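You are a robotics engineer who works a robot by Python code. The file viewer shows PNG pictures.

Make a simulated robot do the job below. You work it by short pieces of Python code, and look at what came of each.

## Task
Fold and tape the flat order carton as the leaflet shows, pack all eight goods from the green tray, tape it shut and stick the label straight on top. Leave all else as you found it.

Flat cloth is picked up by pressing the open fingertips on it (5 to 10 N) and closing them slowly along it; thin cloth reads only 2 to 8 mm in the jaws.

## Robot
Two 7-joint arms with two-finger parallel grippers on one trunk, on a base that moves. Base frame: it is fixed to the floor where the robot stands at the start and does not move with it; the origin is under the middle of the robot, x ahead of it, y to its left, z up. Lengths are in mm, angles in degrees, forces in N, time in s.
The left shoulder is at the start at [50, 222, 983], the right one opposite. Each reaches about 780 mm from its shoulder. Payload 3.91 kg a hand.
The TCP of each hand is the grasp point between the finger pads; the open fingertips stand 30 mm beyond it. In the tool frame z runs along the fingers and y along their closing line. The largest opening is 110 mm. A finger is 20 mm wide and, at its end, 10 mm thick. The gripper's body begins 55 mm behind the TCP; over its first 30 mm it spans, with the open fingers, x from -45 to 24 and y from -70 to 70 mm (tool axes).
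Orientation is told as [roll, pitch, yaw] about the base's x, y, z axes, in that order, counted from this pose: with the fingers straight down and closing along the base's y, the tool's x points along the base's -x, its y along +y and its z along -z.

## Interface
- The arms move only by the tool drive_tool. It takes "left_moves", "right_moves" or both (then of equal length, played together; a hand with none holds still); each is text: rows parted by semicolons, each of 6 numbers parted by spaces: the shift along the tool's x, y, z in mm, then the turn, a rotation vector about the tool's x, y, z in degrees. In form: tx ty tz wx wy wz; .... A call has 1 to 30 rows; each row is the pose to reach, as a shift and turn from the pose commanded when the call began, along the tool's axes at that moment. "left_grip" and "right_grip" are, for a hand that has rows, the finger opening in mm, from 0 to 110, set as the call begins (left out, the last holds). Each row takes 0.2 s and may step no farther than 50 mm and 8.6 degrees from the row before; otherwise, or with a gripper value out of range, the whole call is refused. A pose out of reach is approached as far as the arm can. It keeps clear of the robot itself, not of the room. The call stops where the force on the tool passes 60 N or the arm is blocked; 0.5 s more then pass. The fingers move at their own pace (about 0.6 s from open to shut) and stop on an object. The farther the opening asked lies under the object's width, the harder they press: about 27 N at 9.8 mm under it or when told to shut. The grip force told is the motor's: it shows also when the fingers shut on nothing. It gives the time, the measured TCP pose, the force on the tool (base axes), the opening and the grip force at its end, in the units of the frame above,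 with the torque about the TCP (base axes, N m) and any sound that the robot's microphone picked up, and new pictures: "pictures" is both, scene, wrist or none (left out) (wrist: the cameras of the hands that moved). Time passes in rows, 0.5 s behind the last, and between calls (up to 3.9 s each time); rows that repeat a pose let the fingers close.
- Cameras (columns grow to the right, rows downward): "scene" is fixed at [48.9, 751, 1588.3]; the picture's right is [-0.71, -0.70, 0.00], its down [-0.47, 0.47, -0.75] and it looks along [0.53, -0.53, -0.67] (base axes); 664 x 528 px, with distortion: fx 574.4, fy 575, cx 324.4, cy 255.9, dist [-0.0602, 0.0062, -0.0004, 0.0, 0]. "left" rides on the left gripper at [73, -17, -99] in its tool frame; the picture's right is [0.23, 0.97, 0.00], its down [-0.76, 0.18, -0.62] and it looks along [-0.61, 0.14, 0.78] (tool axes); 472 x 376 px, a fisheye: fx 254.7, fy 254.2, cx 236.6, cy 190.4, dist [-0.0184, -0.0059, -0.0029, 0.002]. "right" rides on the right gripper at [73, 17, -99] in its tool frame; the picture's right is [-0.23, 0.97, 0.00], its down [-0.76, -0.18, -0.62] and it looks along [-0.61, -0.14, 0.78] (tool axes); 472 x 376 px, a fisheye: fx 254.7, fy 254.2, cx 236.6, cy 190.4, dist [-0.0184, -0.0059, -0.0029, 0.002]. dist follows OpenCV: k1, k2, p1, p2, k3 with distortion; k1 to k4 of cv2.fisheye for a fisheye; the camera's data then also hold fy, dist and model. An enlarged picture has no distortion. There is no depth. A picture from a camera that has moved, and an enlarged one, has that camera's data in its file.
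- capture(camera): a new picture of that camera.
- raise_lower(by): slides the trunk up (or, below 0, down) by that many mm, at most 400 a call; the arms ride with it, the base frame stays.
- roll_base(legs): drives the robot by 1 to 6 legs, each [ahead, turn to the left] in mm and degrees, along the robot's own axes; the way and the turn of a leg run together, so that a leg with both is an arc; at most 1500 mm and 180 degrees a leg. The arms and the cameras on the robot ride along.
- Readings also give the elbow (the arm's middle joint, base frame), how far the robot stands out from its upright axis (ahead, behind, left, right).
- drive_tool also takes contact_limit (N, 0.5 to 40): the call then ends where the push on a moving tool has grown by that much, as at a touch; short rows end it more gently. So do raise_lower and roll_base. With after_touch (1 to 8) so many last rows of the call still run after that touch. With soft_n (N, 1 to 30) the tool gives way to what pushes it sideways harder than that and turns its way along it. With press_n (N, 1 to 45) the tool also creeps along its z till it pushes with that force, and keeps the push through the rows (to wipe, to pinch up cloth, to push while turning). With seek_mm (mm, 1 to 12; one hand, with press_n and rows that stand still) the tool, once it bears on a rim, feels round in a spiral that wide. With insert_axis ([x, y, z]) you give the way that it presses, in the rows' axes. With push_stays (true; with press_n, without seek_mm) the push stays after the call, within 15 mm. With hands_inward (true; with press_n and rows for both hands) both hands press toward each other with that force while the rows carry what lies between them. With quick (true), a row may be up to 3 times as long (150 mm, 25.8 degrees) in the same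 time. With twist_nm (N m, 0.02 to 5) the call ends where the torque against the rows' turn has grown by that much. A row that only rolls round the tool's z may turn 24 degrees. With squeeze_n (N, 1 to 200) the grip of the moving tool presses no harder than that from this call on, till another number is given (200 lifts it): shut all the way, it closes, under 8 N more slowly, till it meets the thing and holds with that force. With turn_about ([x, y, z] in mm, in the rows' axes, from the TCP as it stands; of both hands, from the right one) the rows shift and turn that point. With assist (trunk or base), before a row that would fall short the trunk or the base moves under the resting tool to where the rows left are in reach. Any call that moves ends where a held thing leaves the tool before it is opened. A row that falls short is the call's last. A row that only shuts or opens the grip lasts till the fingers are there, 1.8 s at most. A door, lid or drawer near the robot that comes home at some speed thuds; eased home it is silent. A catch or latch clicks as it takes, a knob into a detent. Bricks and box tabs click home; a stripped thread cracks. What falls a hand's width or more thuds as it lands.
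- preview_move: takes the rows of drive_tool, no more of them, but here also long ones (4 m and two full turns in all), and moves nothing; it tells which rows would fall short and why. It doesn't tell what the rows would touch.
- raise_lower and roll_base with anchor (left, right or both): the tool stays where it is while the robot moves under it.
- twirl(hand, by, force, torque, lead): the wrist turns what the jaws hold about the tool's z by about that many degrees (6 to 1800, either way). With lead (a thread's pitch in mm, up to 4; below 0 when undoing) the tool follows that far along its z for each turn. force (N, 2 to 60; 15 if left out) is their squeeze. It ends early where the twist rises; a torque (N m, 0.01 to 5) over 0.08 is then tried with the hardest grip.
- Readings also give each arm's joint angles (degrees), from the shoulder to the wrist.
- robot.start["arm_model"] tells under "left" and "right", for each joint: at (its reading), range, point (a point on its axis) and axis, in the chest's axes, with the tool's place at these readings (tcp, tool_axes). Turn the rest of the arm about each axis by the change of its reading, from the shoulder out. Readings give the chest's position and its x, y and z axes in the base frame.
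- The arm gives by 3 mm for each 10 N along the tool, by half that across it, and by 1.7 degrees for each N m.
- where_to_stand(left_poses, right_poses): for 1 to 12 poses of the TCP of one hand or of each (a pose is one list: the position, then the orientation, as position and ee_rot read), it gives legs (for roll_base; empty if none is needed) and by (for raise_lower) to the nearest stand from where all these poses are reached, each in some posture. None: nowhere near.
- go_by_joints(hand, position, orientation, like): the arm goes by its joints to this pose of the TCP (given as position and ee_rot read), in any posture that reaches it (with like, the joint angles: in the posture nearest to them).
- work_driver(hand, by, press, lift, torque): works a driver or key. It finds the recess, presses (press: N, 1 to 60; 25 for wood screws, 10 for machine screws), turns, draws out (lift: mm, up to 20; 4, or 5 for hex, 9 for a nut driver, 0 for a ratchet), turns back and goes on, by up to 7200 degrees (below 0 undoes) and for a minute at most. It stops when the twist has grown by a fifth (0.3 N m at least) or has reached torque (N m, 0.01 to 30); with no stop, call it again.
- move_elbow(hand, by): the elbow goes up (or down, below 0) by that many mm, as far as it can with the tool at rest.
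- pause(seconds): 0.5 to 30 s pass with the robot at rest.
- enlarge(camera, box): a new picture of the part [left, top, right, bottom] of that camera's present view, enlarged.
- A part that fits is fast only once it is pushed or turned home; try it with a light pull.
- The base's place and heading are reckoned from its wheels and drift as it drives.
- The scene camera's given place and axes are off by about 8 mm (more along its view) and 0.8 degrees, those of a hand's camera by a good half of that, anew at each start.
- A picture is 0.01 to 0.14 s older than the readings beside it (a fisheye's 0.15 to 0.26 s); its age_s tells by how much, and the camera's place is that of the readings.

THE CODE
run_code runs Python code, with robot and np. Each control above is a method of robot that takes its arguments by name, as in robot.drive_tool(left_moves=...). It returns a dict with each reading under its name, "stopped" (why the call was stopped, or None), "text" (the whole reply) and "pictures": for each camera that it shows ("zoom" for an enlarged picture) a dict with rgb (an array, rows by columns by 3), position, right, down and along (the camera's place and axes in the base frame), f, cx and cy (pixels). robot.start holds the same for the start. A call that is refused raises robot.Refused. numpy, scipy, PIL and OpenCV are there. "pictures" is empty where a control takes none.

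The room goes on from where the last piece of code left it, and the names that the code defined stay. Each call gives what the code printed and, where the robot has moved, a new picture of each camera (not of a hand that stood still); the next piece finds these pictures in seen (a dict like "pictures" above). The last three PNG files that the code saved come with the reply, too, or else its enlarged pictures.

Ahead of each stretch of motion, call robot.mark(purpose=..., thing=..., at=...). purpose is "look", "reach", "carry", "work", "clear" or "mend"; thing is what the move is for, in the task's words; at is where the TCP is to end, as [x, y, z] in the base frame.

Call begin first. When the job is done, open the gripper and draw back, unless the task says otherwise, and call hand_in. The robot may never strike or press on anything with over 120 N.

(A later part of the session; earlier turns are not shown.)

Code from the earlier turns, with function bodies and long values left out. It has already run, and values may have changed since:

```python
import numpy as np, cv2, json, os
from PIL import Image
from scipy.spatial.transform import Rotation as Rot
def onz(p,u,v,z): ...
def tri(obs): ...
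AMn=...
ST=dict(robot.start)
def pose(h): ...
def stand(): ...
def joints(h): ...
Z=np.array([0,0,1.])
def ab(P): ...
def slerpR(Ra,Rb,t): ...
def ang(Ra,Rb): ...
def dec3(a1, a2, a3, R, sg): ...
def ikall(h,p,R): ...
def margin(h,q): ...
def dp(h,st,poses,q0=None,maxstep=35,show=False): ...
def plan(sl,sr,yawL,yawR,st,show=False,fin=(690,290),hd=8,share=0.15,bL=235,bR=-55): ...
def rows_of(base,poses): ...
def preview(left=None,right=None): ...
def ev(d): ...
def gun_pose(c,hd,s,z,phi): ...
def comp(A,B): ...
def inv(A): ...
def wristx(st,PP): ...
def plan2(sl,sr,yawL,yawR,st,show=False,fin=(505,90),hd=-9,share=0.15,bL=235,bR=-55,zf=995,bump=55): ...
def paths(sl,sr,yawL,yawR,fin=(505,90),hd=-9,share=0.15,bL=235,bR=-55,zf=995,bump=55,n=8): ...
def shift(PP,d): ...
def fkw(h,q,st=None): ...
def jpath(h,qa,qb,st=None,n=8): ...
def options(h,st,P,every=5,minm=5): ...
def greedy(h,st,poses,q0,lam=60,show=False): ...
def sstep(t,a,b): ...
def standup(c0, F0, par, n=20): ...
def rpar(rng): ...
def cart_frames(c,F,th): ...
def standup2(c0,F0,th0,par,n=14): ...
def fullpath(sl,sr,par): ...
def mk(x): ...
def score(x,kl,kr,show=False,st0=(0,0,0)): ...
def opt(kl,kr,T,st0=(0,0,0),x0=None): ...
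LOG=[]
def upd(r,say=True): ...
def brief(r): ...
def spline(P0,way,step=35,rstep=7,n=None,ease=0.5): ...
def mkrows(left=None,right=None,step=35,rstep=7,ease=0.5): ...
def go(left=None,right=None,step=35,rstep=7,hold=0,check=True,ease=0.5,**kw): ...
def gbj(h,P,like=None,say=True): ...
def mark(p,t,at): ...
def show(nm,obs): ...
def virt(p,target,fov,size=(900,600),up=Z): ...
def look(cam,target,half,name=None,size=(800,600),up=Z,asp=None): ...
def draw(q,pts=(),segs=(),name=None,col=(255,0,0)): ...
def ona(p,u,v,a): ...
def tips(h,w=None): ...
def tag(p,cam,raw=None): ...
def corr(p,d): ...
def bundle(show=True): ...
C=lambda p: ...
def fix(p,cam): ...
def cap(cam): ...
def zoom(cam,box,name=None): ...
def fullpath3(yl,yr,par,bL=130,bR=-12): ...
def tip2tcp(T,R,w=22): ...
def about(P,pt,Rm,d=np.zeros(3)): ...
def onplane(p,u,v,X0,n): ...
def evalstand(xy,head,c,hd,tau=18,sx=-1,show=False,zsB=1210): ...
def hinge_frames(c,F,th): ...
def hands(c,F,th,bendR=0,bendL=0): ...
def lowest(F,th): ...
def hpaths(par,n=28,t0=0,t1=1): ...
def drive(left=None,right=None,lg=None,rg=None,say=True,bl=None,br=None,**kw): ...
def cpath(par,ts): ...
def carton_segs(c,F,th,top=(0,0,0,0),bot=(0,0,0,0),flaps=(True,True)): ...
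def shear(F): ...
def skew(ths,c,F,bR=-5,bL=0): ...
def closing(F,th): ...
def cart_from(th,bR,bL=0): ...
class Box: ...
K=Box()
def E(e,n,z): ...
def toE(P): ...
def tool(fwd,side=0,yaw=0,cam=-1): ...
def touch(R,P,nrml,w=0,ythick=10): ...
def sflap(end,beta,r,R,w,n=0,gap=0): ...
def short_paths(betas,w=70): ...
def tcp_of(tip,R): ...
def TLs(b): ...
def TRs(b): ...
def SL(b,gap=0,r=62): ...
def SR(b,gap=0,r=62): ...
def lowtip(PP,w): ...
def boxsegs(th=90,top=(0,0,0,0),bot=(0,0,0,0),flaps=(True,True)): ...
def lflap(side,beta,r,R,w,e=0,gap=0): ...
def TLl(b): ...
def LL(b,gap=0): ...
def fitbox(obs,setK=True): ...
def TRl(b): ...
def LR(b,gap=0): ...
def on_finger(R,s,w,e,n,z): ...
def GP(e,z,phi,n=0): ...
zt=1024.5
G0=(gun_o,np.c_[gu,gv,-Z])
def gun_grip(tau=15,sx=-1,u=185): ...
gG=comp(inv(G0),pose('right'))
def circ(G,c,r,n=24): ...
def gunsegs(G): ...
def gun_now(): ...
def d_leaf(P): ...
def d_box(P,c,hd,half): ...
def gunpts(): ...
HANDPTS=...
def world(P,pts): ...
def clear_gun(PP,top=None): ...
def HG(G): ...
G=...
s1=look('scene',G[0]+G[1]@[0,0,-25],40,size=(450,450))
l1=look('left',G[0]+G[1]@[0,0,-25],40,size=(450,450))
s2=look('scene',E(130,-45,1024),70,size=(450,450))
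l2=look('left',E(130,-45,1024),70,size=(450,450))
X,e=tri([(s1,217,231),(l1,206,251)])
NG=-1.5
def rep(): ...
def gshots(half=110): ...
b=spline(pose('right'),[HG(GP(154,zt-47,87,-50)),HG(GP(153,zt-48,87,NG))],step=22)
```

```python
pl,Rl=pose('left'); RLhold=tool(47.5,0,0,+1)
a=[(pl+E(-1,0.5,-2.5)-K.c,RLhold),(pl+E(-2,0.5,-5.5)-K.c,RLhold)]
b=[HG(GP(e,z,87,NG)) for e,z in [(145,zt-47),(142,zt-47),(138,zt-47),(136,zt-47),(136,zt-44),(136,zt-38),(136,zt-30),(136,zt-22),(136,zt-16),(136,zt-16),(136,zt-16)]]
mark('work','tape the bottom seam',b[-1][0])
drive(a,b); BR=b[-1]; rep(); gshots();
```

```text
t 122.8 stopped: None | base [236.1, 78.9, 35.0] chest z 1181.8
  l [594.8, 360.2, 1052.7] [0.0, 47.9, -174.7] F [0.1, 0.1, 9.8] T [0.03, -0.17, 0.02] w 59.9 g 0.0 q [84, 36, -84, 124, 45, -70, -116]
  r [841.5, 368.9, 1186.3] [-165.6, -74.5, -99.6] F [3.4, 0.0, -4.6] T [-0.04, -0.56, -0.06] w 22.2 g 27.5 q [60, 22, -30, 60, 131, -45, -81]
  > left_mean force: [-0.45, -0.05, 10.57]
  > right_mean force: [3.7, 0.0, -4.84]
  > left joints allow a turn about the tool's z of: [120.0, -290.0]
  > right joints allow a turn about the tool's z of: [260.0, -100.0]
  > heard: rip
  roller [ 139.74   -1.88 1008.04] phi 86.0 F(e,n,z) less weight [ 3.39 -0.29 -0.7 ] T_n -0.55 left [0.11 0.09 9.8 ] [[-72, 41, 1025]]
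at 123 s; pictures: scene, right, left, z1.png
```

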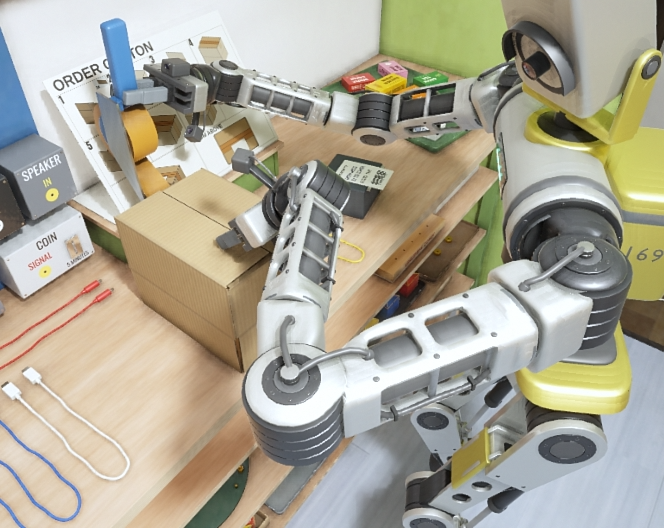

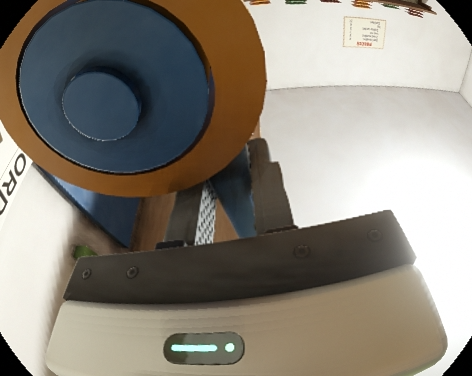

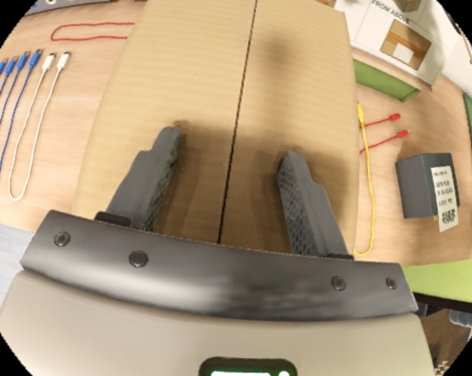

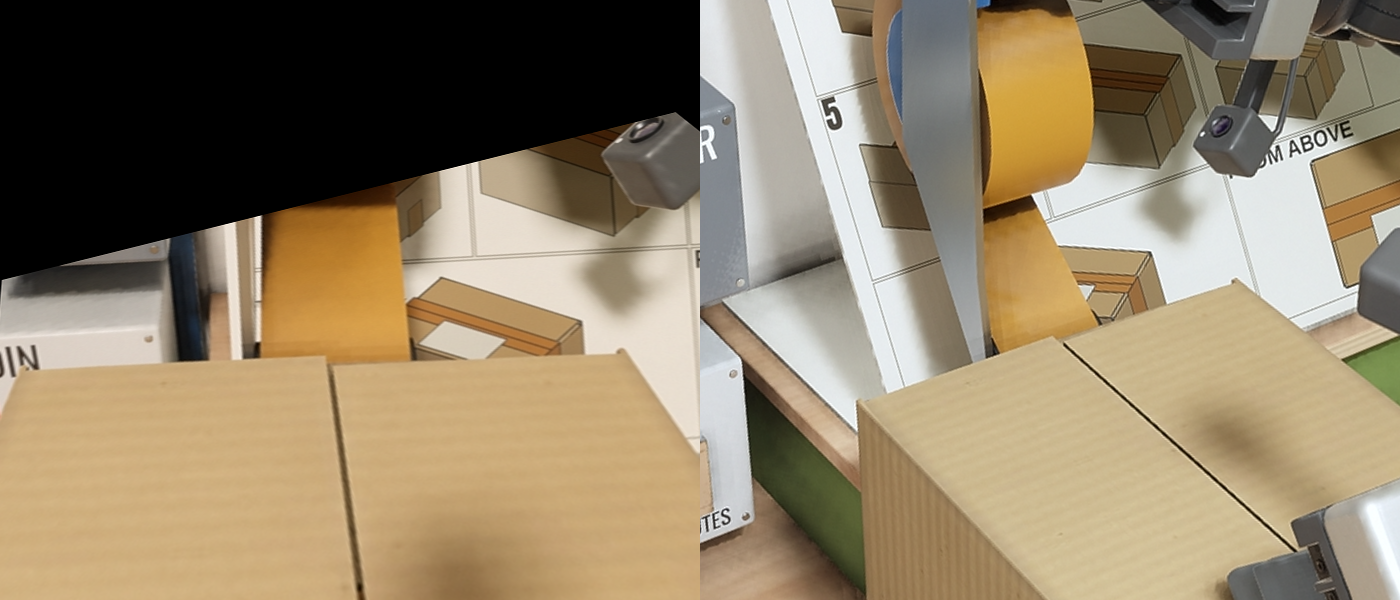

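```python
ZR=1035.0
seq=[(136,1013,87),(136,1020,86.5),(135.7,1026,86),(134.5,1030.5,85),(132,1033.5,83.5),(128,ZR,82),(122,ZR,80),(113,ZR,77),(101,ZR,73),(87,ZR,69),(72,ZR,66),(57,ZR,64),(42,ZR,62),(28,ZR,62),(18,ZR,62),(14,ZR,62),(14,ZR,62),(14,ZR,62)]
b=[HG(GP(*q,NG)) for q in seq]; pl,Rl=pose('left')
r=preview(right=b); print(r['text'])
mark('work','tape the bottom seam',b[-1][0])
drive([(pl-Z*1.2,Rl)],b,br=BR); BR=b[-1]; rep(); gshots(130);
```

```text
every row is in reach
t 126.5 stopped: None | base [236.1, 78.9, 35.0] chest z 1182.5
  l [595.0, 360.0, 1050.1] [0.1, 48.0, -174.8] F [-0.2, 0.0, 11.2] T [0.03, -0.15, 0.0] w 59.9 g 0.1 q [84, 36, -84, 124, 45, -70, -116]
  r [642.1, 352.6, 1206.9] [-116.1, -58.0, -145.5] F [0.2, 0.6, 3.4] T [-0.01, -0.35, -0.01] w 22.2 g 27.1 q [54, 37, -48, 110, 110, -15, -68]
  > left_mean force: [-0.05, -0.13, 10.31]
  > right_mean force: [0.32, -0.17, 3.34]
  > left joints allow a turn about the tool's z of: [120.0, -290.0]
  > right joints allow a turn about the tool's z of: [280.0, -110.0]
  > heard: rip, rip, rip
  roller [  15.66   -0.68 1036.56] phi 61.4 F(e,n,z) less weight [0.25 0.58 7.3 ] T_n -0.35 left [-0.2   0.02 11.2 ] [[-71, 41, 1023]]
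at 127 s; pictures: scene, right, z1.png
```

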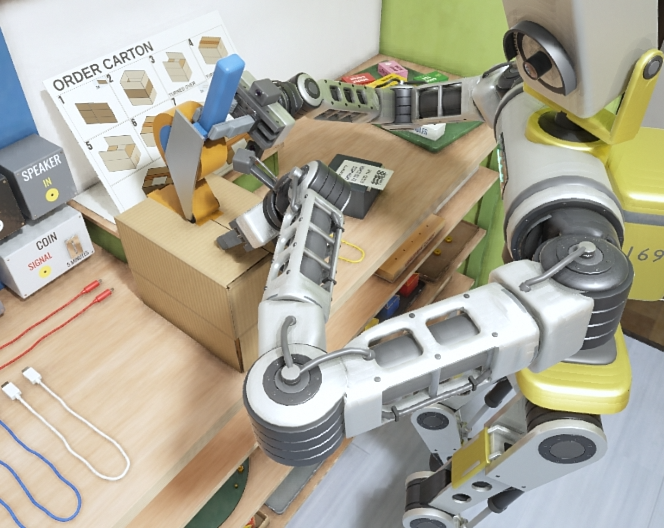

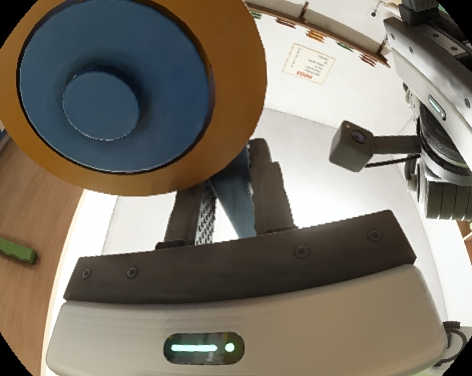

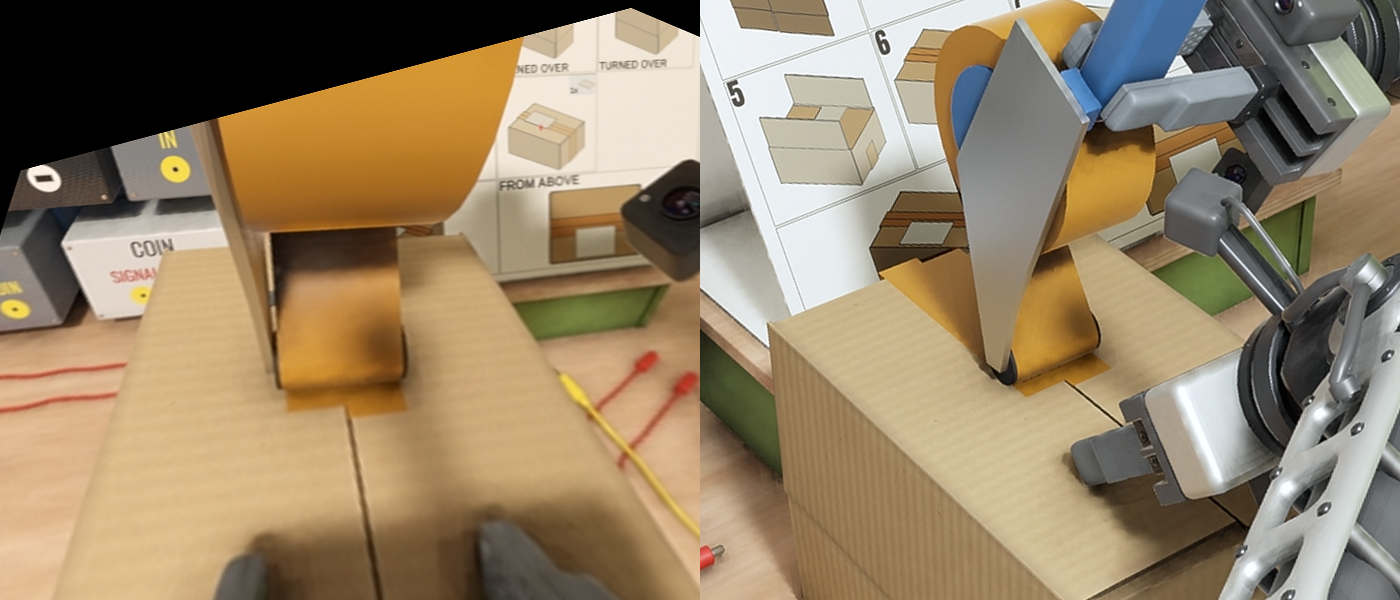

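```python
RLs=tool(0,-35,90,+1); pl,Rl=pose('left')
def on_tips(R,w,e,n,z):
    cs=np.array([[x,s*y,30] for x in (-10,10) for s in (-1,1) for y in (w/2,w/2+8)])@R.T; m=cs.mean(0)
    return E(e,n,z)-np.array([m[0],m[1],cs[:,2].min()]),R
way=[on_tips(Rl,60,-68,4,1040),on_tips(slerpR(Rl,RLs,0.3),60,-72,50,1046),on_tips(slerpR(Rl,RLs,0.85),60,-58,66,1042),on_tips(RLs,60,-50,62,1031),on_tips(RLs,60,-50,62,1021)]
a=spline(pose('left'),way,step=20,rstep=7)
gp=np.r_[world(gun_now(),gunpts())]
print(len(a),[int(np.linalg.norm(world(P,HANDPTS)[:,None]-gp[None],axis=2).min()) for P in a],'inner n',toE(min(world(a[-1],HANDPTS),key=lambda X:toE(X)[1])))
seq=[(0,ZR,61),(-20,ZR,59),(-45,ZR,55),(-70,ZR,51),(-95,ZR,47),(-118,ZR,43),(-133,ZR,40),(-141,1024,36),(-141,1000,33),(-141,972,32),(-141,972,45),(-141,972,55)]
b=[HG(GP(*q,NG)) for q in seq]
print(preview(left=a)['text']); print(preview(left=[a[len(a)//2]]+[a[-1]]*len(b),right=[pose('right')]+b)['text'])
for zs in (1182,1235): print(zs,dp('right',(*stand()[:3],zs),b,q0=joints('right'))[0],dp('left',(*stand()[:3],zs),a[-1:])[0])
```

```text
22 [32, 32, 25, 17, 8, 17, 24, 30, 19, 6, 14, 25, 12, 9, 11, 23, 35, 47, 48, 50, 50, 50] inner n [ -50.     73.89 1122.17]
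every row is in reach
every row is in reach
1182 5 33
1235 9 36
at 127 s; pictures: scene
```

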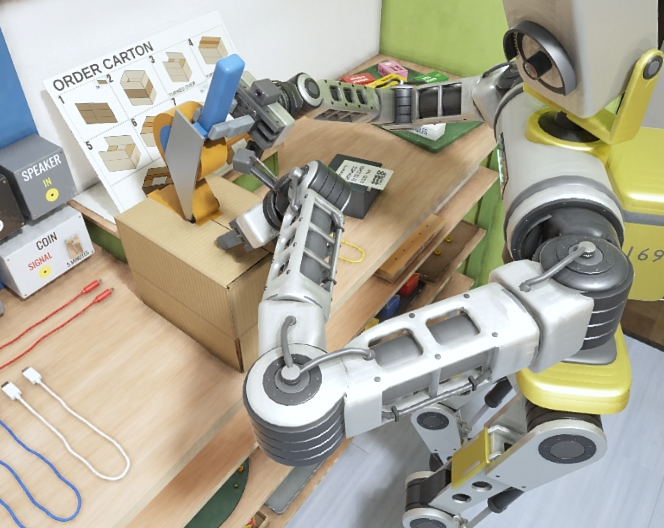

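```python
way=[on_tips(Rl,60,-80,12,1038),on_tips(slerpR(Rl,RLs,0.12),60,-96,62,1046),on_tips(slerpR(Rl,RLs,0.55),60,-88,88,1046),on_tips(slerpR(Rl,RLs,0.92),60,-62,70,1040),on_tips(RLs,60,-52,62,1030),on_tips(RLs,60,-52,62,1020.5)]
a=spline(pose('left'),way,step=22,rstep=7.3)
cl=[int(np.linalg.norm(world(P,HANDPTS)[:,None]-gp[None],axis=2).min()) for P in a]; print(len(a),cl)
r=preview(left=a); print(r['text'])
if min(cl)>=24 and 'every' in r['text']:
    mark('work','steady the carton',a[-1][0])
    drive(left=a+a[-1:]*2); rep(); gshots(130)
```

```text
21 [39, 42, 42, 37, 42, 46, 58, 51, 41, 39, 44, 40, 27, 18, 18, 29, 40, 51, 53, 51, 50]
every row is in reach
at 127 s; pictures: scene
```

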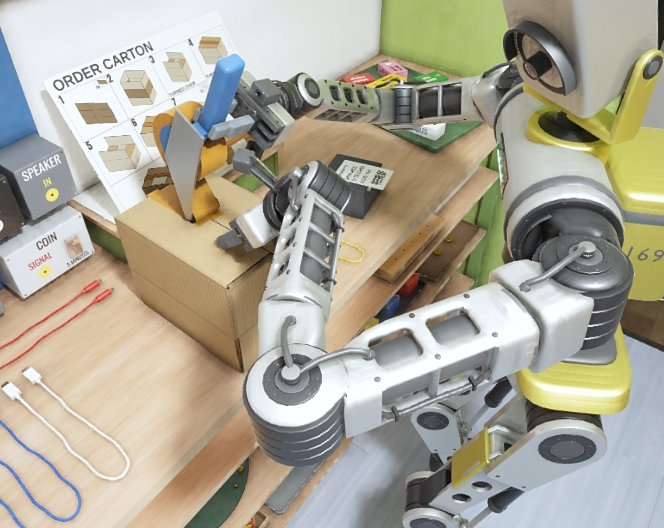

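```python
way=[on_tips(Rl,60,-80,12,1038),on_tips(slerpR(Rl,RLs,0.12),60,-96,64,1046),on_tips(slerpR(Rl,RLs,0.55),60,-90,100,1046),on_tips(slerpR(Rl,RLs,0.92),60,-62,76,1040),on_tips(RLs,60,-52,62,1030),on_tips(RLs,60,-52,62,1020.5)]
a=spline(pose('left'),way,step=22,rstep=7.3)
cl=[int(np.linalg.norm(world(P,HANDPTS)[:,None]-gp[None],axis=2).min()) for P in a]; print(len(a),cl)
r=robot.preview_move(left_moves=rows_of(pose('left'),a)); print(r['text'])
if min(cl)>=22 and 'every' in r['text']:
    mark('work','steady the carton',a[-1][0])
    drive(left=a+a[-1:]*2); rep(); gshots(130)
```

```text
21 [39, 42, 42, 37, 42, 48, 62, 53, 47, 49, 56, 45, 35, 27, 28, 36, 46, 55, 55, 51, 50]
every row is in reach
t 131.2 stopped: None | base [236.1, 78.9, 35.0] chest z 1182.8
  l [621.4, 441.5, 1053.3] [-0.4, -35.3, -85.0] F [-3.3, -1.4, 16.1] T [-0.15, -0.25, 0.04] w 59.9 g 0.0 q [84, 21, -72, 56, 112, -97, -81]
  r [639.5, 351.6, 1207.4] [-116.2, -58.1, -145.5] F [0.1, 0.1, 3.3] T [-0.03, -0.3, 0.0] w 22.2 g 27.7 q [54, 37, -48, 110, 110, -15, -69]
  > left_mean force: [-3.27, -0.2, 15.11]
  > right_mean force: [0.72, -0.36, 2.84]
  > left joints allow a turn about the tool's z of: [90.0, -270.0]
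  roller [  12.66   -1.55 1036.95] phi 61.5 F(e,n,z) less weight [0.11 0.09 7.2 ] T_n -0.3 left [-3.41 -1.11 16.1 ] [[-14, 70, 1023]]
at 131 s; pictures: scene, left, z1.png
```

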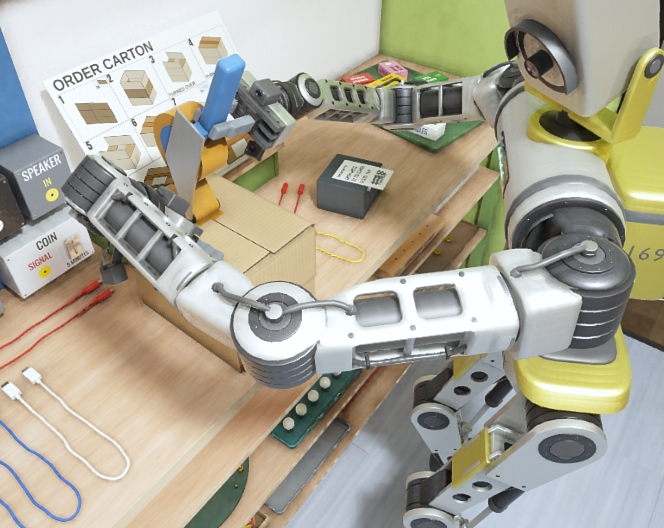

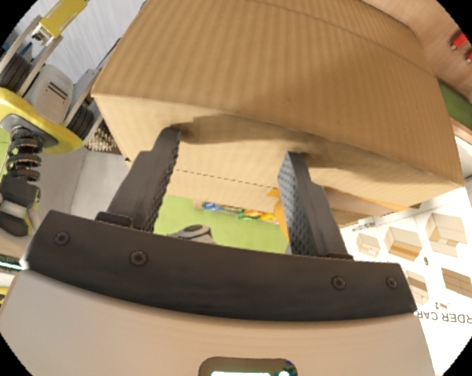

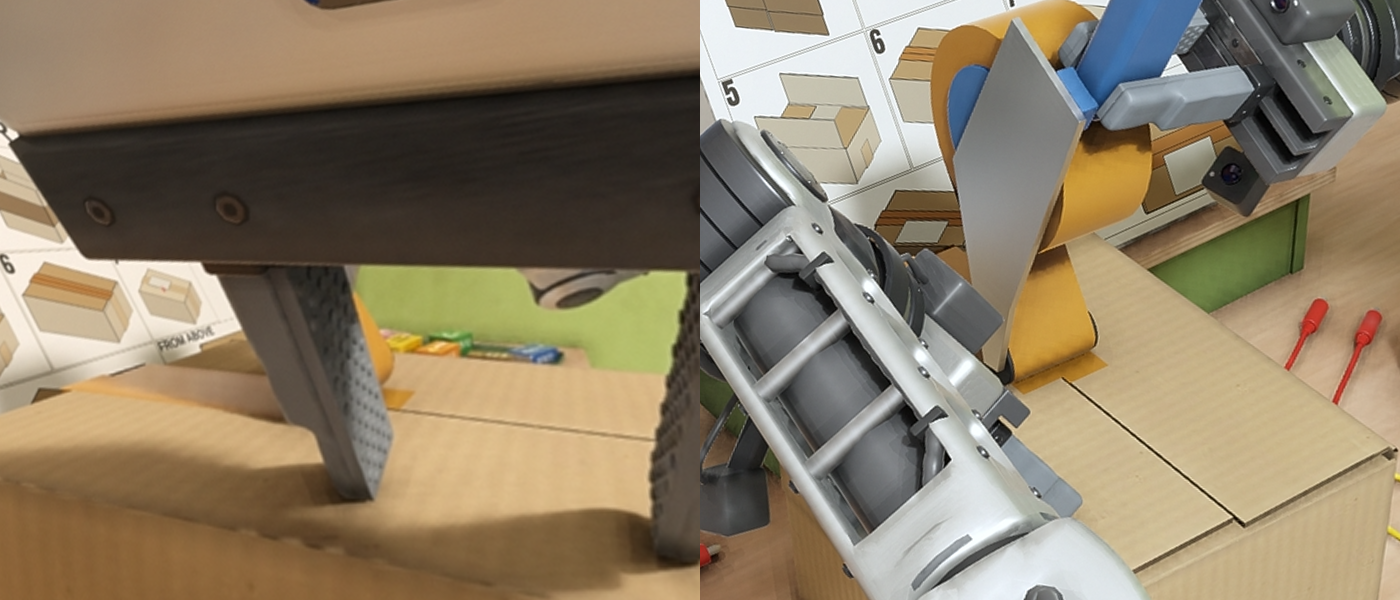

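```python
sn=look('scene',E(-132,0,1010),70,'z2.png',size=(800,700))
```

```text
at 131 s; pictures: z2.png
```

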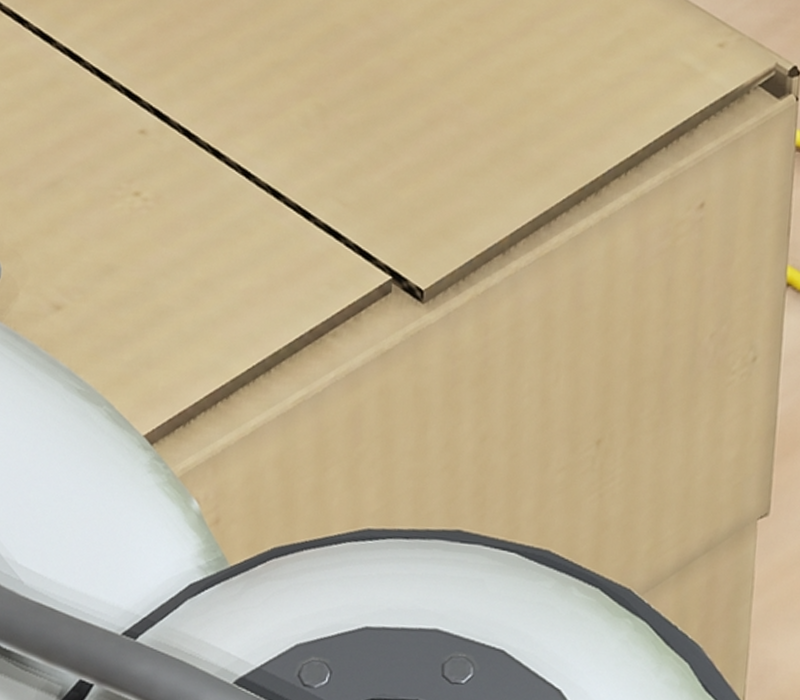

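```python
print(toE(onz(sn,423,290,1024.5)),toE(onz(sn,391,280,1024.5)),toE(onz(sn,450,322,1020)),toE(onz(sn,795,100,1020)))
ew=toE(onz(sn,450,322,1020))[0]; ec=ew-12+5+1   # pressed 5 mm
seq=[(5,ZR,61),(-8,ZR,60),(-25,ZR,58),(-45,ZR,55),(-68,ZR,51),(-90,ZR,47),(-108,ZR,44),(-120,ZR,42),(ew+4,ZR-1,40),(ew-1,ZR-3.5,39),(ec+2,1026,38),(ec,1019,37),(ec,1008,36),(ec,995,35),(ec,982,34),(ec,973,33),(ec,970,33),(ec,970,33),(ec,970,33)]
b=[HG(GP(*q,NG)) for q in seq]
r=robot.preview_move(right_moves=rows_of(pose('right'),b)); print(r['text'])
if 'every' in r['text']:
    mark('work','tape the bottom seam',b[-1][0])
    drive(right=b,br=BR); BR=b[-1]; rep(); sn=look('scene',E(-132,0,1010),130,'z2.png',size=(800,700))
```

```text
[-135.15   -2.5  1024.5 ] [-129.45   -0.24 1024.5 ] [-140.73   -3.7  1020.  ] [-139.35  -91.51 1020.  ]
every row is in reach
t 135.6 stopped: None | base [236.1, 78.9, 35.0] chest z 1180.7
  l [621.5, 441.8, 1053.3] [-0.4, -35.4, -85.1] F [-2.7, -1.1, 15.7] T [-0.16, -0.25, -0.04] w 59.3 g 0.0 q [85, 21, -72, 56, 112, -97, -81]
  r [404.3, 333.3, 1093.5] [-100.1, -33.1, -157.0] F [-1.6, -0.4, -4.4] T [-0.15, 0.46, 0.03] w 22.2 g 26.7 q [90, 22, -119, 135, 130, 52, -112]
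  > left_mean force: [-3.63, -0.75, 16.09]
  > right_mean force: [-0.83, 0.29, -4.22]
  > right joints allow a turn about the tool's z of: [340.0, -90.0]
  > heard: rip, rip
  roller [-151.41   -0.11  967.45] phi 34.2 F(e,n,z) less weight [-1.63 -0.26 -0.5 ] T_n 0.47 left [-2.78 -0.87 15.7 ] [[-14, 70, 1023]]
at 136 s; pictures: scene, right, z2.png
```

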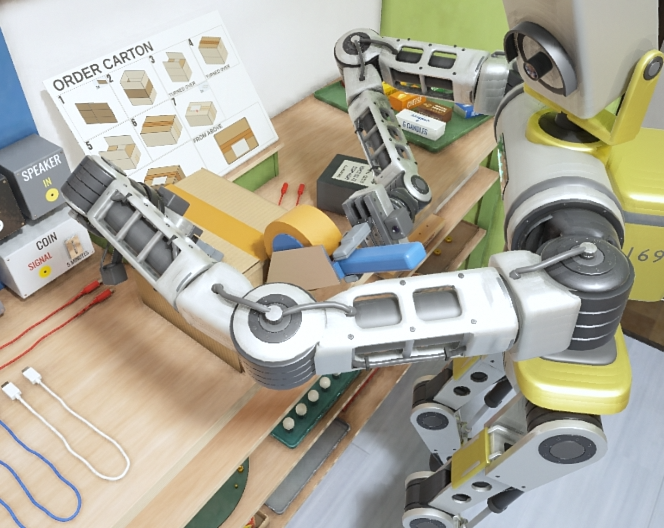

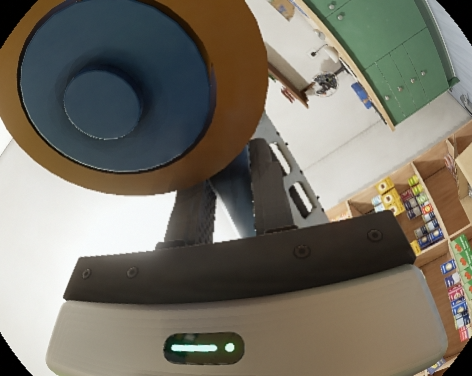

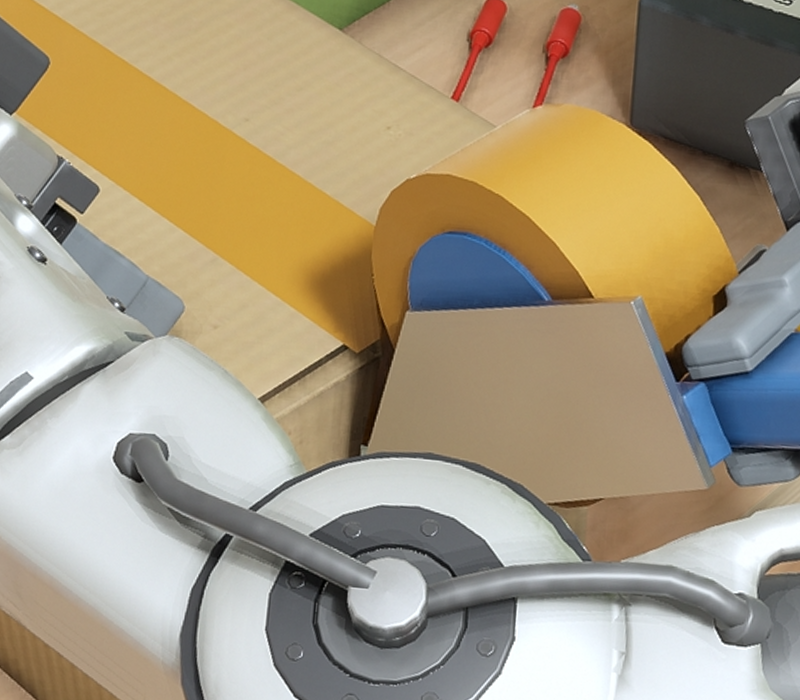

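```python
def blade_off(phi):  # how far the blade tip stands past the roller toward the near wall
    f=np.radians(phi); return max(0,(-9.8*np.cos(f)+22.9*np.sin(f))-12)
seq=[(ec+2,970,36),(ec+4,970,41),(ec+4,970,47),(ec+4,969,53),(ec+4,968,58),(ec+4,966,62),(ec+4,963,64),(ec+4,963,64),(ec+4,963,64)]
b=[HG(GP(e-blade_off(ph),z,ph,NG)) for e,z,ph in seq]
r=robot.preview_move(right_moves=rows_of(pose('right'),b)); print(r['text'])
if 'every' in r['text']:
    mark('work','cut the tape',b[-1][0])
    drive(right=b,br=BR); BR=b[-1]; rep(); sn=look('scene',E(-132,0,1010),130,'z2.png',size=(800,700))
```

```text
every row is in reach
t 137.5 stopped: None | base [236.1, 78.9, 35.0] chest z 1180.4
  l [622.9, 441.9, 1053.6] [-0.1, -35.3, -84.9] F [3.2, 1.1, 13.5] T [-0.06, -0.2, -0.01] w 59.8 g 0.1 q [84, 21, -72, 56, 112, -96, -81]
  r [479.0, 337.9, 1145.8] [-120.6, -61.0, -140.6] F [-15.1, -2.3, 15.2] T [-0.23, 0.67, 0.0] w 22.2 g 27.3 q [86, 35, -106, 132, 127, 40, -78]
  > left_mean force: [4.02, 1.72, 13.07]
  > right_mean force: [-15.37, -2.49, 14.95]
  > right joints allow a turn about the tool's z of: [310.0, -120.0]
  > heard: snap
  roller [-159.57    0.51  972.23] phi 65.1 F(e,n,z) less weight [-15.24  -1.    19.1 ] T_n 0.69 left [ 3.28  0.82 13.5 ] [[-12, 71, 1023]]
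at 138 s; pictures: scene, right, z2.png
```

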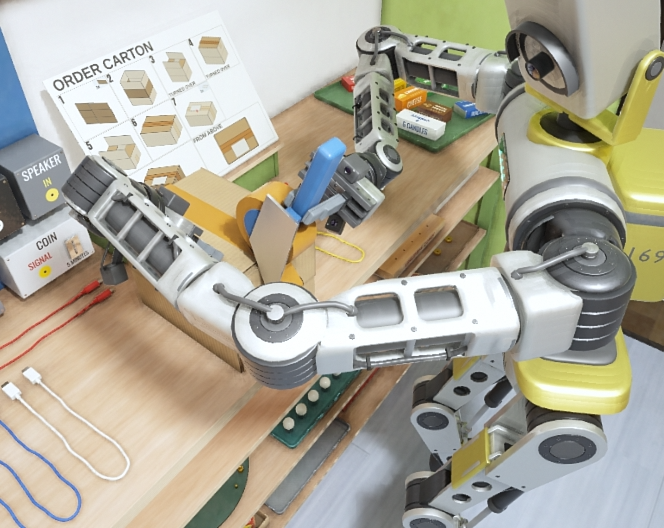

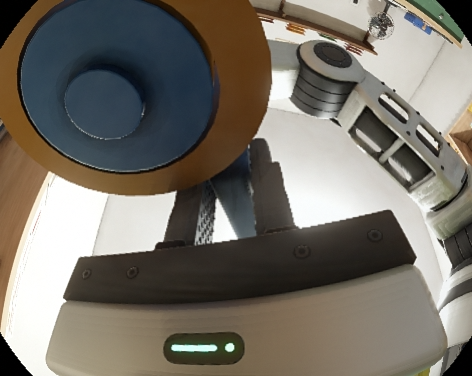

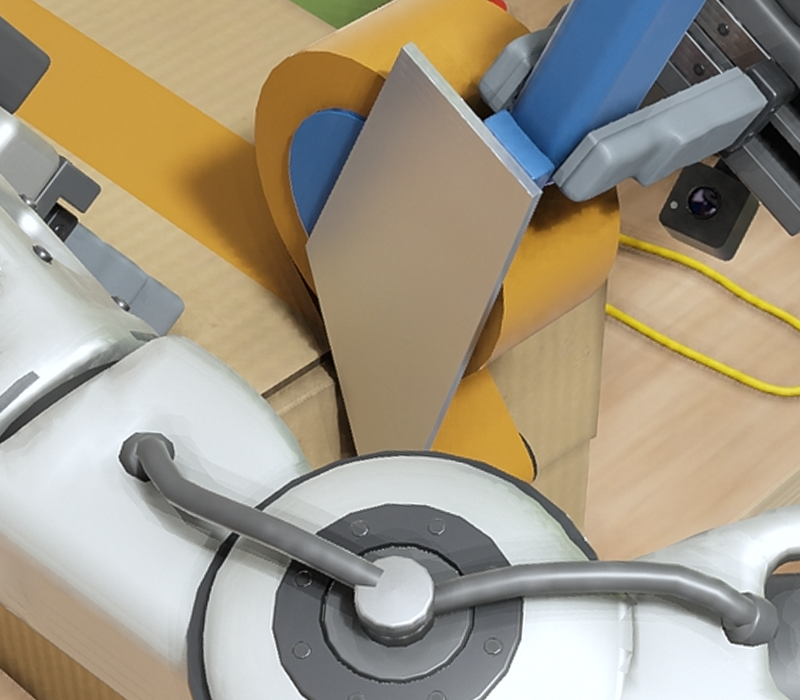

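```python
rep()
a,b=gshots(130)
Image.fromarray(cap('scene')['rgb']).save('z2.png')
Image.fromarray(np.hstack([cap('left')['rgb'],cap('right')['rgb']])).save('z3.png')
```

```text
  roller [-159.57    0.51  972.23] phi 65.1 F(e,n,z) less weight [-15.24  -1.    19.1 ] T_n 0.69 left [ 3.28  0.82 13.5 ] [[-12, 71, 1023]]
at 138 s; pictures: z1.png, z2.png, z3.png
```

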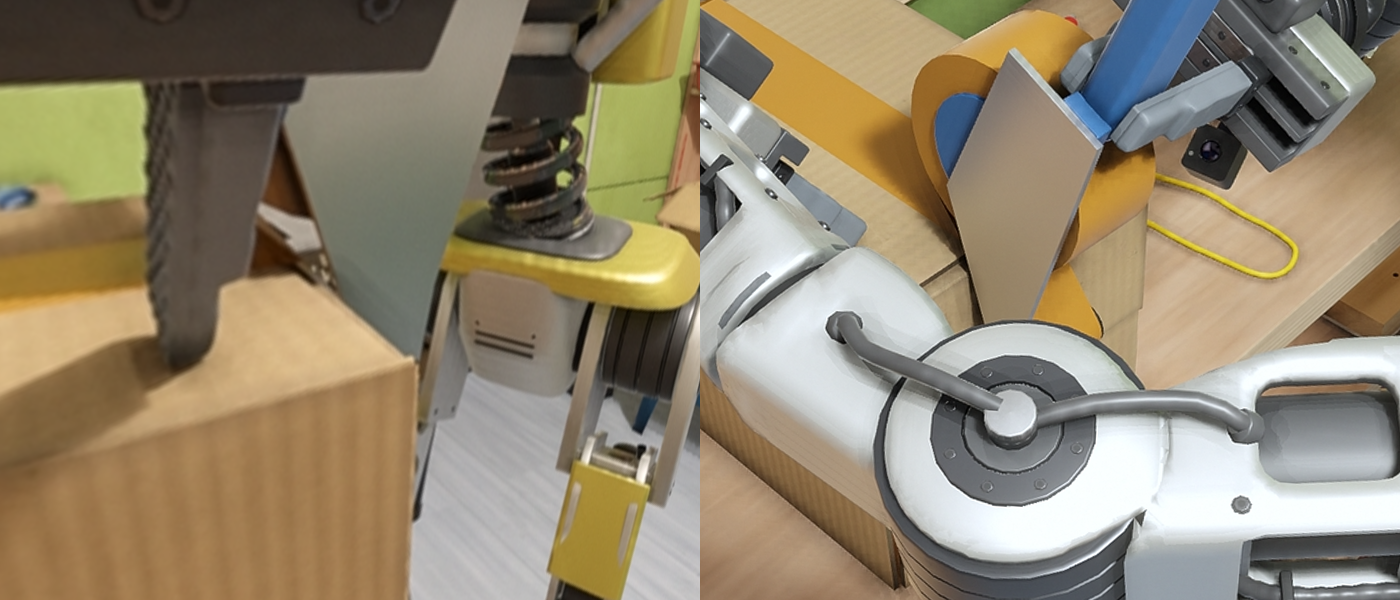

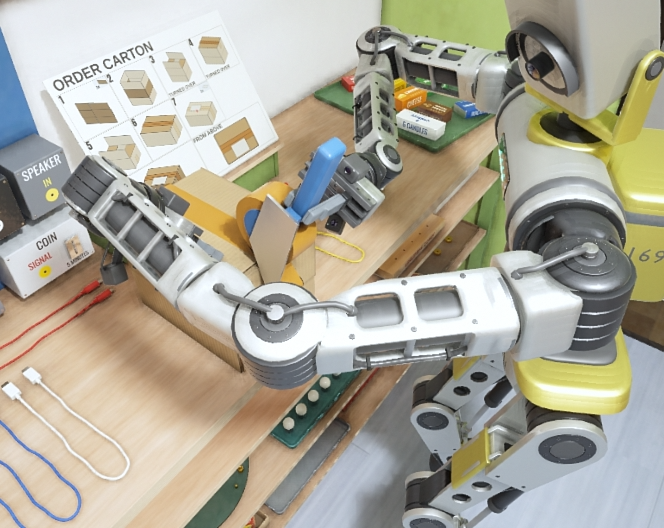

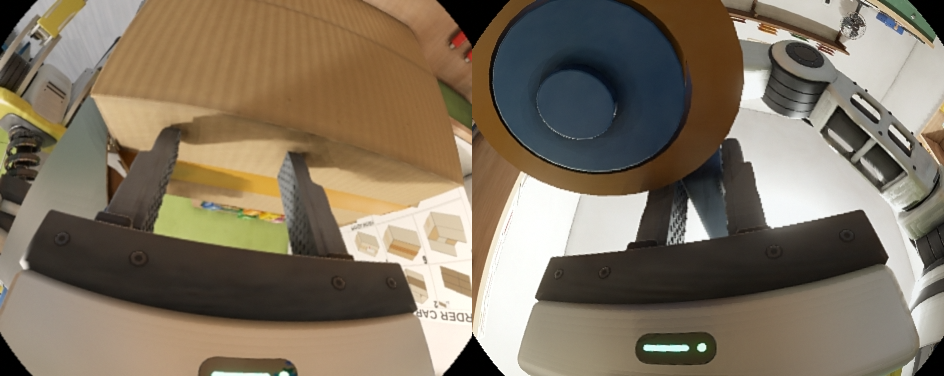

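```python
way=[HG(GP(-166,976,60,NG)),HG(GP(-190,990,55,NG-12))]
print(clear_gun(way))
a,b=mkrows(None,way,step=18,rstep=5)
print(len(b),preview(None,b)['text'][:600])
print(greedy('right',stand(),b,joints('right'),show=True)[:2])
```

```text
[[348 240  17  23 144]
 [375 258  43  51 158]]
4 every row is in reach
r 0 [  88.   33. -107.  134.  130.   43.  -84.] 10 psi 105
r 1 [  88.   31. -107.  136.  134.   45.  -92.] 8 psi 105
r 2 [  88.   30. -107.  139.  138.   48.  -98.] 5 psi 105
r 3 [  88.   29. -106.  141.  140.   49. -102.] 3 psi 105
(np.float64(3.3201228986008005), np.float64(7.9891428935171405))
at 138 s; pictures: scene
```

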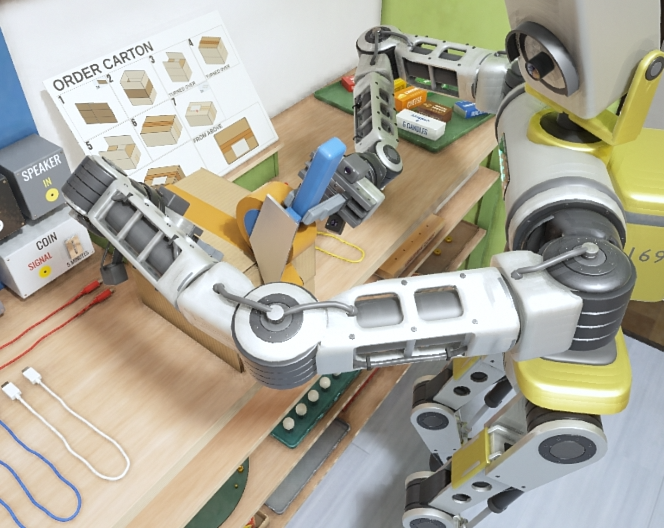

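```python
for i,l in enumerate(LOG):
    if 'right_position' in l and l.get('clock',0)>80:
        print(i,l.get('clock'),l.get('robot x, y, heading'),np.round(l['chest position']),np.round(l['right_position']),l['right_width'],np.round(l['right_joint angles']))
print(G0,gG,comp(G0,gG))
print(AMn['right']['rng'].T, AMn['left']['rng'].T)
```

```text
33 80.1 [236.1, 78.9, 35.0] [ 235.   80. 1182.] [ 679.  337. 1111.] 109.8 [ 101.   13.  -83.   68.   96. -102.   -3.]
34 88.1 [236.2, 78.9, 35.0] [ 236.   80. 1184.] [ 677.  337. 1042.] 109.7 [ 94.  14. -86.  73.  92. -95.  -1.]
35 90.6 [236.1, 78.9, 35.0] [ 236.   80. 1184.] [ 710.  221. 1126.] 80.1 [ 84.  57. -65. 109.  99. -70.  -8.]
36 96.5 [236.1, 78.9, 35.0] [ 234.   80. 1181.] [ 702.  313. 1055.] 80.2 [ 73.  47. -70. 104.  87. -48.  -8.]
37 101.8 [236.1, 78.9, 35.0] [ 234.   80. 1185.] [ 736.  314. 1047.] 6.3 [ 66.  48. -66.  98.  96. -38. -24.]
38 107.4 [236.1, 78.9, 35.0] [ 234.   80. 1182.] [ 914. -188.  949.] 55.8 [ 59.  87. -67.  78.  85. -68.  17.]
39 108.8 [236.1, 78.9, 35.0] [ 234.   80. 1181.] [ 929. -187.  861.] 43.7 [ 59.  79. -80.  67.  88. -55.  15.]
40 109.3 [236.1, 78.9, 35.0] [ 234.   80. 1181.] [ 929. -184.  862.] 22.1 [ 59.  79. -80.  67.  88. -55.  16.]
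41 110.8 [236.1, 78.9, 35.0] [ 235.   80. 1181.] [ 930. -185.  884.] 22.2 [ 61.  80. -78.  68.  88. -58.  16.]
42 116.8 [236.1, 78.9, 35.0] [ 234.   81. 1183.] [ 874.  245. 1153.] 22.2 [ 50.  36. -24.  66. 140. -55. -83.]
43 119.0 [236.1, 78.9, 35.0] [ 236.   80. 1182.] [ 858.  371. 1154.] 22.2 [ 60.  19. -29.  50. 134. -50. -88.]
44 120.5 [236.1, 78.9, 35.0] [ 236.   80. 1182.] [ 847.  369. 1156.] 22.2 [ 58.  21. -30.  57. 133. -47. -87.]
45 122.8 [236.1, 78.9, 35.0] [ 235.   81. 1182.] [ 842.  369. 1186.] 22.2 [ 60.  22. -30.  60. 131. -45. -81.]
46 126.5 [236.1, 78.9, 35.0] [ 234.   80. 1182.] [ 642.  353. 1207.] 22.2 [ 54.  37. -48. 110. 110. -15. -68.]
47 131.2 [236.1, 78.9, 35.0] [ 233.   80. 1183.] [ 640.  352. 1207.] 22.2 [ 54.  37. -48. 110. 110. -15. -69.]
48 135.6 [236.1, 78.9, 35.0] [ 235.   79. 1181.] [ 404.  333. 1094.] 22.2 [  90.   22. -119.  135.  130.   52. -112.]
49 137.5 [236.1, 78.9, 35.0] [ 233.   78. 1180.] [ 479.  338. 1146.] 22.2 [  86.   35. -106.  132.  127.   40.  -78.]
(array([ 750.1, -176.8,  852. ]), array([[ 0.99,  0.14, -0.  ],
       [ 0.14, -0.99, -0.  ],
       [ 0.  ,  0.  , -1.  ]])) (array([176.4 ,  32.47,  -9.8 ]), array([[-0.97,  0.  ,  0.26],
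       [-0.  , -1.  ,  0.  ],
       [ 0.26,  0.  ,  0.97]])) (array([ 929.3, -184.4,  861.8]), array([[-0.96, -0.14,  0.26],
       [-0.13,  0.99,  0.03],
       [-0.26, -0.  , -0.97]]))
[[ -66.  -23. -147.    2. -164. -115. -172.]
 [ 170.  147.  147.  144.  164.  115.  172.]] [[ -66.  -23. -147.    2. -164. -115. -172.]
 [ 170.  147.  147.  144.  164.  115.  172.]]
at 138 s; pictures: none, as the robot has not moved
```

```python
Ga=GP(-166,976,60,NG); Gb=GP(-186,990,57,NG-25)
def Gmix(p,f): return np.array(p,float),slerpR(Gb[1],G0[1],f)
print(ang(Gb[1],G0[1]), Rot.from_matrix(G0[1]@Gb[1].T).as_rotvec())
HG0=comp(G0,gG); up=lambda d:(HG0[0]+Z*d,HG0[1])
# interpolate the hand rather than the roller
Pb=HG(Gb)
def Hmix(p,f): return np.array(p,float),slerpR(Pb[1],HG0[1],f)
print(Pb)
for name,way in dict(
 A=[HG(Ga),Pb,Hmix([560,170,1160],0.25),Hmix([720,0,1100],0.55),Hmix([880,-150,990],0.88),up(55),up(8)],
 B=[HG(Ga),Pb,Hmix([560,200,1180],0.3),Hmix([740,20,1130],0.6),Hmix([890,-150,1000],0.9),up(55),up(8)]).items():
    b=spline(pose('right'),way,40,7.5); print(name,len(b))
    print(clear_gun(b).T)
    w,j,Q=greedy('right',stand(),b,joints('right'),show=True); print(w,j)
```

```text
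138.5199824097061 [-1.05  1.5  -1.58]
(array([ 430.64,  308.97, 1155.62]), array([[ 0.5 , -0.84, -0.22],
       [ 0.3 , -0.07,  0.95],
       [-0.81, -0.54,  0.22]]))
A 28
[[344 354 371 371 366 359 339 319 302 289 274 258 243 226 210 194 174 135  97  67  49  60  88  92  80  76  72  70]
 [237 243 248 243 238 237 220 200 171 147 127  98  74  62  59  56  53  49  46  43  40  42  47  53  57  58  58  58]
 [ 13  23  37  36  30  19  25  54  83 111 139 166 190 212 237 250 267 289 318 351 384 413 433 439 440 441 441 441]
 [ 20  28  49  54  66  89 121 150 177 191 206 222 240 259 277 295 309 323 336 348 360 371 385 401 407 408 408 408]
 [143 147 157 159 157 153 149 146 146 146 143 138 132 127 122 119 117 115 112 109 105  99  92  84  70  51  30  12]]
r 0 [  88.   33. -107.  134.  131.   43.  -85.] 10 psi 105
r 1 [  88.   32. -107.  136.  134.   45.  -91.] 8 psi 105
r 2 [  88.   32. -107.  142.  138.   48.  -97.] 2 psi 105
r 3 [  89.   35. -108.  146.  139.   49.  -99.] -2 psi 105
-99 99
B 31
[[344 353 369 372 371 368 360 345 331 318 306 292 278 262 245 229 213 195 161 127  95  66  48  53  74 100  87  80  75  72  70]
 [236 243 248 247 247 250 255 242 232 213 195 177 152 127 106  93  89  87  84  79  72  66  58  53  51  52  54  57  58  58  58]
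 [ 13  22  36  37  33  27  20  21  46  62  83 110 134 160 186 208 231 251 267 289 316 347 377 405 424 434 438 440 441 441 441]
 [ 20  27  47  55  64  78  96 119 139 156 176 189 200 215 233 251 268 285 302 317 330 342 354 366 377 391 402 407 408 408 408]
 [142 146 156 161 163 163 163 163 164 167 169 169 169 167 166 164 162 161 157 153 147 139 131 121 111 100  86  69  49  29  12]]
r 0 [  88.   33. -107.  134.  131.   43.  -84.] 10 psi 105
r 1 [  88.   32. -107.  136.  134.   45.  -91.] 8 psi 105
r 2 [  88.   32. -107.  141.  137.   48.  -97.] 3 psi 105
r 3 [  89.   34. -107.  145.  139.   49.  -99.] -1 psi 105
r 4 [  90.   37. -107.  148.  143.   51. -100.] -4 psi 105
-99 99
at 138 s; pictures: none, as the robot has not moved
```

```python
Ga=GP(-168,979,62,NG); Pa=HG(Ga)
def Gmix(p,f): return HG((np.array(p,float),slerpR(Ga[1],G0[1],f)))
for name,way in dict(
 A=[Pa,Gmix(E(-172,-10,1030),0.08),Gmix(E(-140,-70,1065),0.28),Gmix([630,120,1040],0.6),Gmix([700,-90,975],0.9),up(60),up(8)],
 B=[Pa,Gmix(E(-172,-25,1010),0.12),Gmix(E(-160,-110,1030),0.35),Gmix([610,90,1020],0.65),Gmix([700,-100,965],0.92),up(60),up(8)]).items():
    b=spline(pose('right'),way,40,7.5); print(name,len(b))
    print(clear_gun(b).T)
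    w,j,Q=greedy('right',stand(),b,joints('right'),show=True); print(w,j)
print({k:v for k,v in ST.items() if 'stands' in k or 'trunk' in k})
m=AMn['right']; print(m['R'].T@(m['tcp']-m['pt'][5]), m['pt'][1])
```

```text
A 29
[[350 354 362 360 351 339 325 308 290 270 248 226 206 189 159 129 102  77  53  31  10   7  47  84  79  80  76  72  70]
 [242 260 291 309 323 333 329 325 311 288 261 228 191 161 139 118  98  84  75  65  55  44  35  34  46  56  58  58  58]
 [ 18  17  22  22  19  17  17  20  19  17  35  63  89 109 132 155 183 213 248 285 322 353 383 409 429 439 441 441 441]
 [ 25  43  71  86  98 106 112 117 122 129 139 152 169 174 179 189 203 222 243 263 284 309 340 372 394 406 408 408 408]
 [147 164 189 200 208 215 221 225 224 220 213 205 197 190 184 177 170 162 153 143 133 122 112 102  90  74  55  33  12]]
r 0 [  88.   33. -107.  135.  133.   44.  -86.] 9 psi 105
r 1 [  91.   32. -104.  136.  143.   45.  -90.] 8 psi 105
r 2 [  99.   31. -103.  137.  156.   49.  -88.] 7 psi 110
r 3 [ 107.   30. -104.  137.  164.   52.  -85.] 0 psi 115
r 4 [ 114.   31. -106.  137.  172.   53.  -80.] -8 psi 120
r 5 [ 128.   31. -115.  137.  177.   52.  -69.] -13 psi 130
r 6 [ 145.   26. -128.  135.  179.   48.  -51.] -15 psi 145
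r 7 [ 95.  40. -77. 134.  26. -58.  70.] 10 psi 95
r 8 [ 98.  43. -78. 133.  33. -58.  71.] 11 psi 95
r 9 [101.  48. -81. 132.  40. -58.  71.] 12 psi 95
r 10 [ 99.  53. -78. 131.  47. -60.  67.] 13 psi 90
r 11 [ 96.  59. -75. 130.  53. -61.  63.] 14 psi 85
r 12 [ 90.  64. -71. 128.  58. -64.  59.] 16 psi 80
r 13 [ 94.  69. -76. 126.  63. -63.  57.] 18 psi 80
r 14 [ 98.  73. -82. 124.  67. -63.  55.] 20 psi 80
r 15 [103.  77. -89. 122.  71. -63.  52.] 22 psi 80
r 16 [110.  80. -99. 120.  75. -63.  49.] 24 psi 80
r 17 [ 119.   83. -111.  117.   77.  -64.   45.] 27 psi 80
r 18 [ 131.   85. -125.  113.   79.  -64.   42.] 22 psi 80
r 19 [ 143.   87. -139.  109.   80.  -65.   39.] 8 psi 80
r 20 [ 147.   88. -146.  104.   81.  -66.   35.] 1 psi 80
r 21 [ 121.   89. -122.   99.   82.  -67.   32.] 25 psi 80
r 22 [ 150.   86. -156.   92.   86.  -64.   28.] -9 psi 85
r 23 [ 143.   84. -154.   84.   90.  -62.   23.] -7 psi 90
r 24 [ 134.   81. -151.   77.   95.  -59.   19.] -4 psi 95
r 25 [ 127.   79. -150.   73.   99.  -56.   17.] -3 psi 100
r 26 [ 115.   80. -139.   71.   98.  -54.   17.] 8 psi 100
r 27 [ 111.   78. -140.   69.  101.  -50.   16.] 7 psi 105
r 28 [ 108.   76. -142.   68.  105.  -45.   15.] 5 psi 110
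-14.845411781081225 152.45422308678707
B 28
[[350 351 351 346 338 329 320 308 297 282 262 241 219 188 154 122  93  67  42  19   1  33  74  79  79  77  73  70]
 [242 252 270 289 300 305 296 288 282 266 240 201 164 135 115  98  80  70  62  53  42  32  27  41  55  58  58  58]
 [ 18  16  15  15  12   9   4   0   3  17  44  69  92 117 139 166 195 231 270 309 344 372 400 424 438 441 441 441]
 [ 25  36  51  63  65  71  83  97 107 118 131 149 158 164 174 189 208 230 251 274 299 327 362 389 405 408 408 408]
 [147 156 166 174 175 177 179 183 188 190 187 183 177 172 167 161 155 148 140 131 120 110 101  90  75  56  34  12]]
r 0 [  88.   33. -107.  135.  133.   44.  -86.] 9 psi 105
r 1 [  90.   33. -105.  136.  140.   45.  -89.] 8 psi 105
r 2 [  92.   33. -102.  137.  151.   48.  -92.] 7 psi 105
r 3 [  99.   32. -103.  138.  161.   53.  -89.] 3 psi 110
r 4 [ 106.   31. -106.  139.  168.   57.  -84.] -4 psi 115
r 5 [ 113.   32. -109.  140.  175.   59.  -78.] -11 psi 120
r 6 [ 131.   28. -122.  141.  180.   59.  -62.] -16 psi 135
r 7 [ 84.  39. -75. 141.  19. -66.  70.] 3 psi 90
r 8 [ 87.  42. -73. 141.  28. -68.  72.] 3 psi 90
r 9 [ 90.  48. -74. 140.  36. -69.  73.] 4 psi 90
r 10 [ 87.  53. -69. 139.  43. -70.  69.] 5 psi 85
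r 11 [ 82.  59. -64. 137.  50. -71.  66.] 7 psi 80
r 12 [ 85.  66. -68. 135.  56. -68.  64.] 9 psi 80
r 13 [ 89.  72. -74. 132.  62. -66.  61.] 12 psi 80
r 14 [ 94.  77. -81. 129.  66. -65.  58.] 15 psi 80
r 15 [100.  81. -89. 126.  70. -65.  54.] 18 psi 80
r 16 [ 110.   84. -101.  122.   74.  -65.   50.] 22 psi 80
r 17 [ 123.   86. -117.  118.   76.  -65.   46.] 26 psi 80
r 18 [ 140.   88. -136.  113.   78.  -66.   42.] 11 psi 80
r 19 [ 154.   89. -152.  108.   80.  -66.   38.] -5 psi 80
r 20 [ 127.   89. -128.  102.   81.  -67.   34.] 19 psi 80
r 21 [ 157.   87. -163.   95.   84.  -64.   30.] -16 psi 85
r 22 [ 148.   84. -159.   87.   89.  -61.   25.] -12 psi 90
r 23 [ 137.   81. -153.   79.   94.  -59.   21.] -6 psi 95
r 24 [ 129.   79. -151.   73.   99.  -56.   17.] -4 psi 100
r 25 [ 116.   80. -140.   71.   98.  -55.   17.] 7 psi 100
r 26 [ 112.   78. -141.   70.  101.  -50.   16.] 6 psi 105
r 27 [ 108.   76. -142.   68.  105.  -45.   15.] 5 psi 110
-16.32547728217699 160.7294676497951
{'trunk travel left (down, up)': [-424.0, 59.0], 'stands out': [634.0, 293.0, 381.0, 443.0]}
[ -0.08   0.08 190.  ] [  50.  -222.2    0. ]
at 138 s; pictures: none, as the robot has not moved
```

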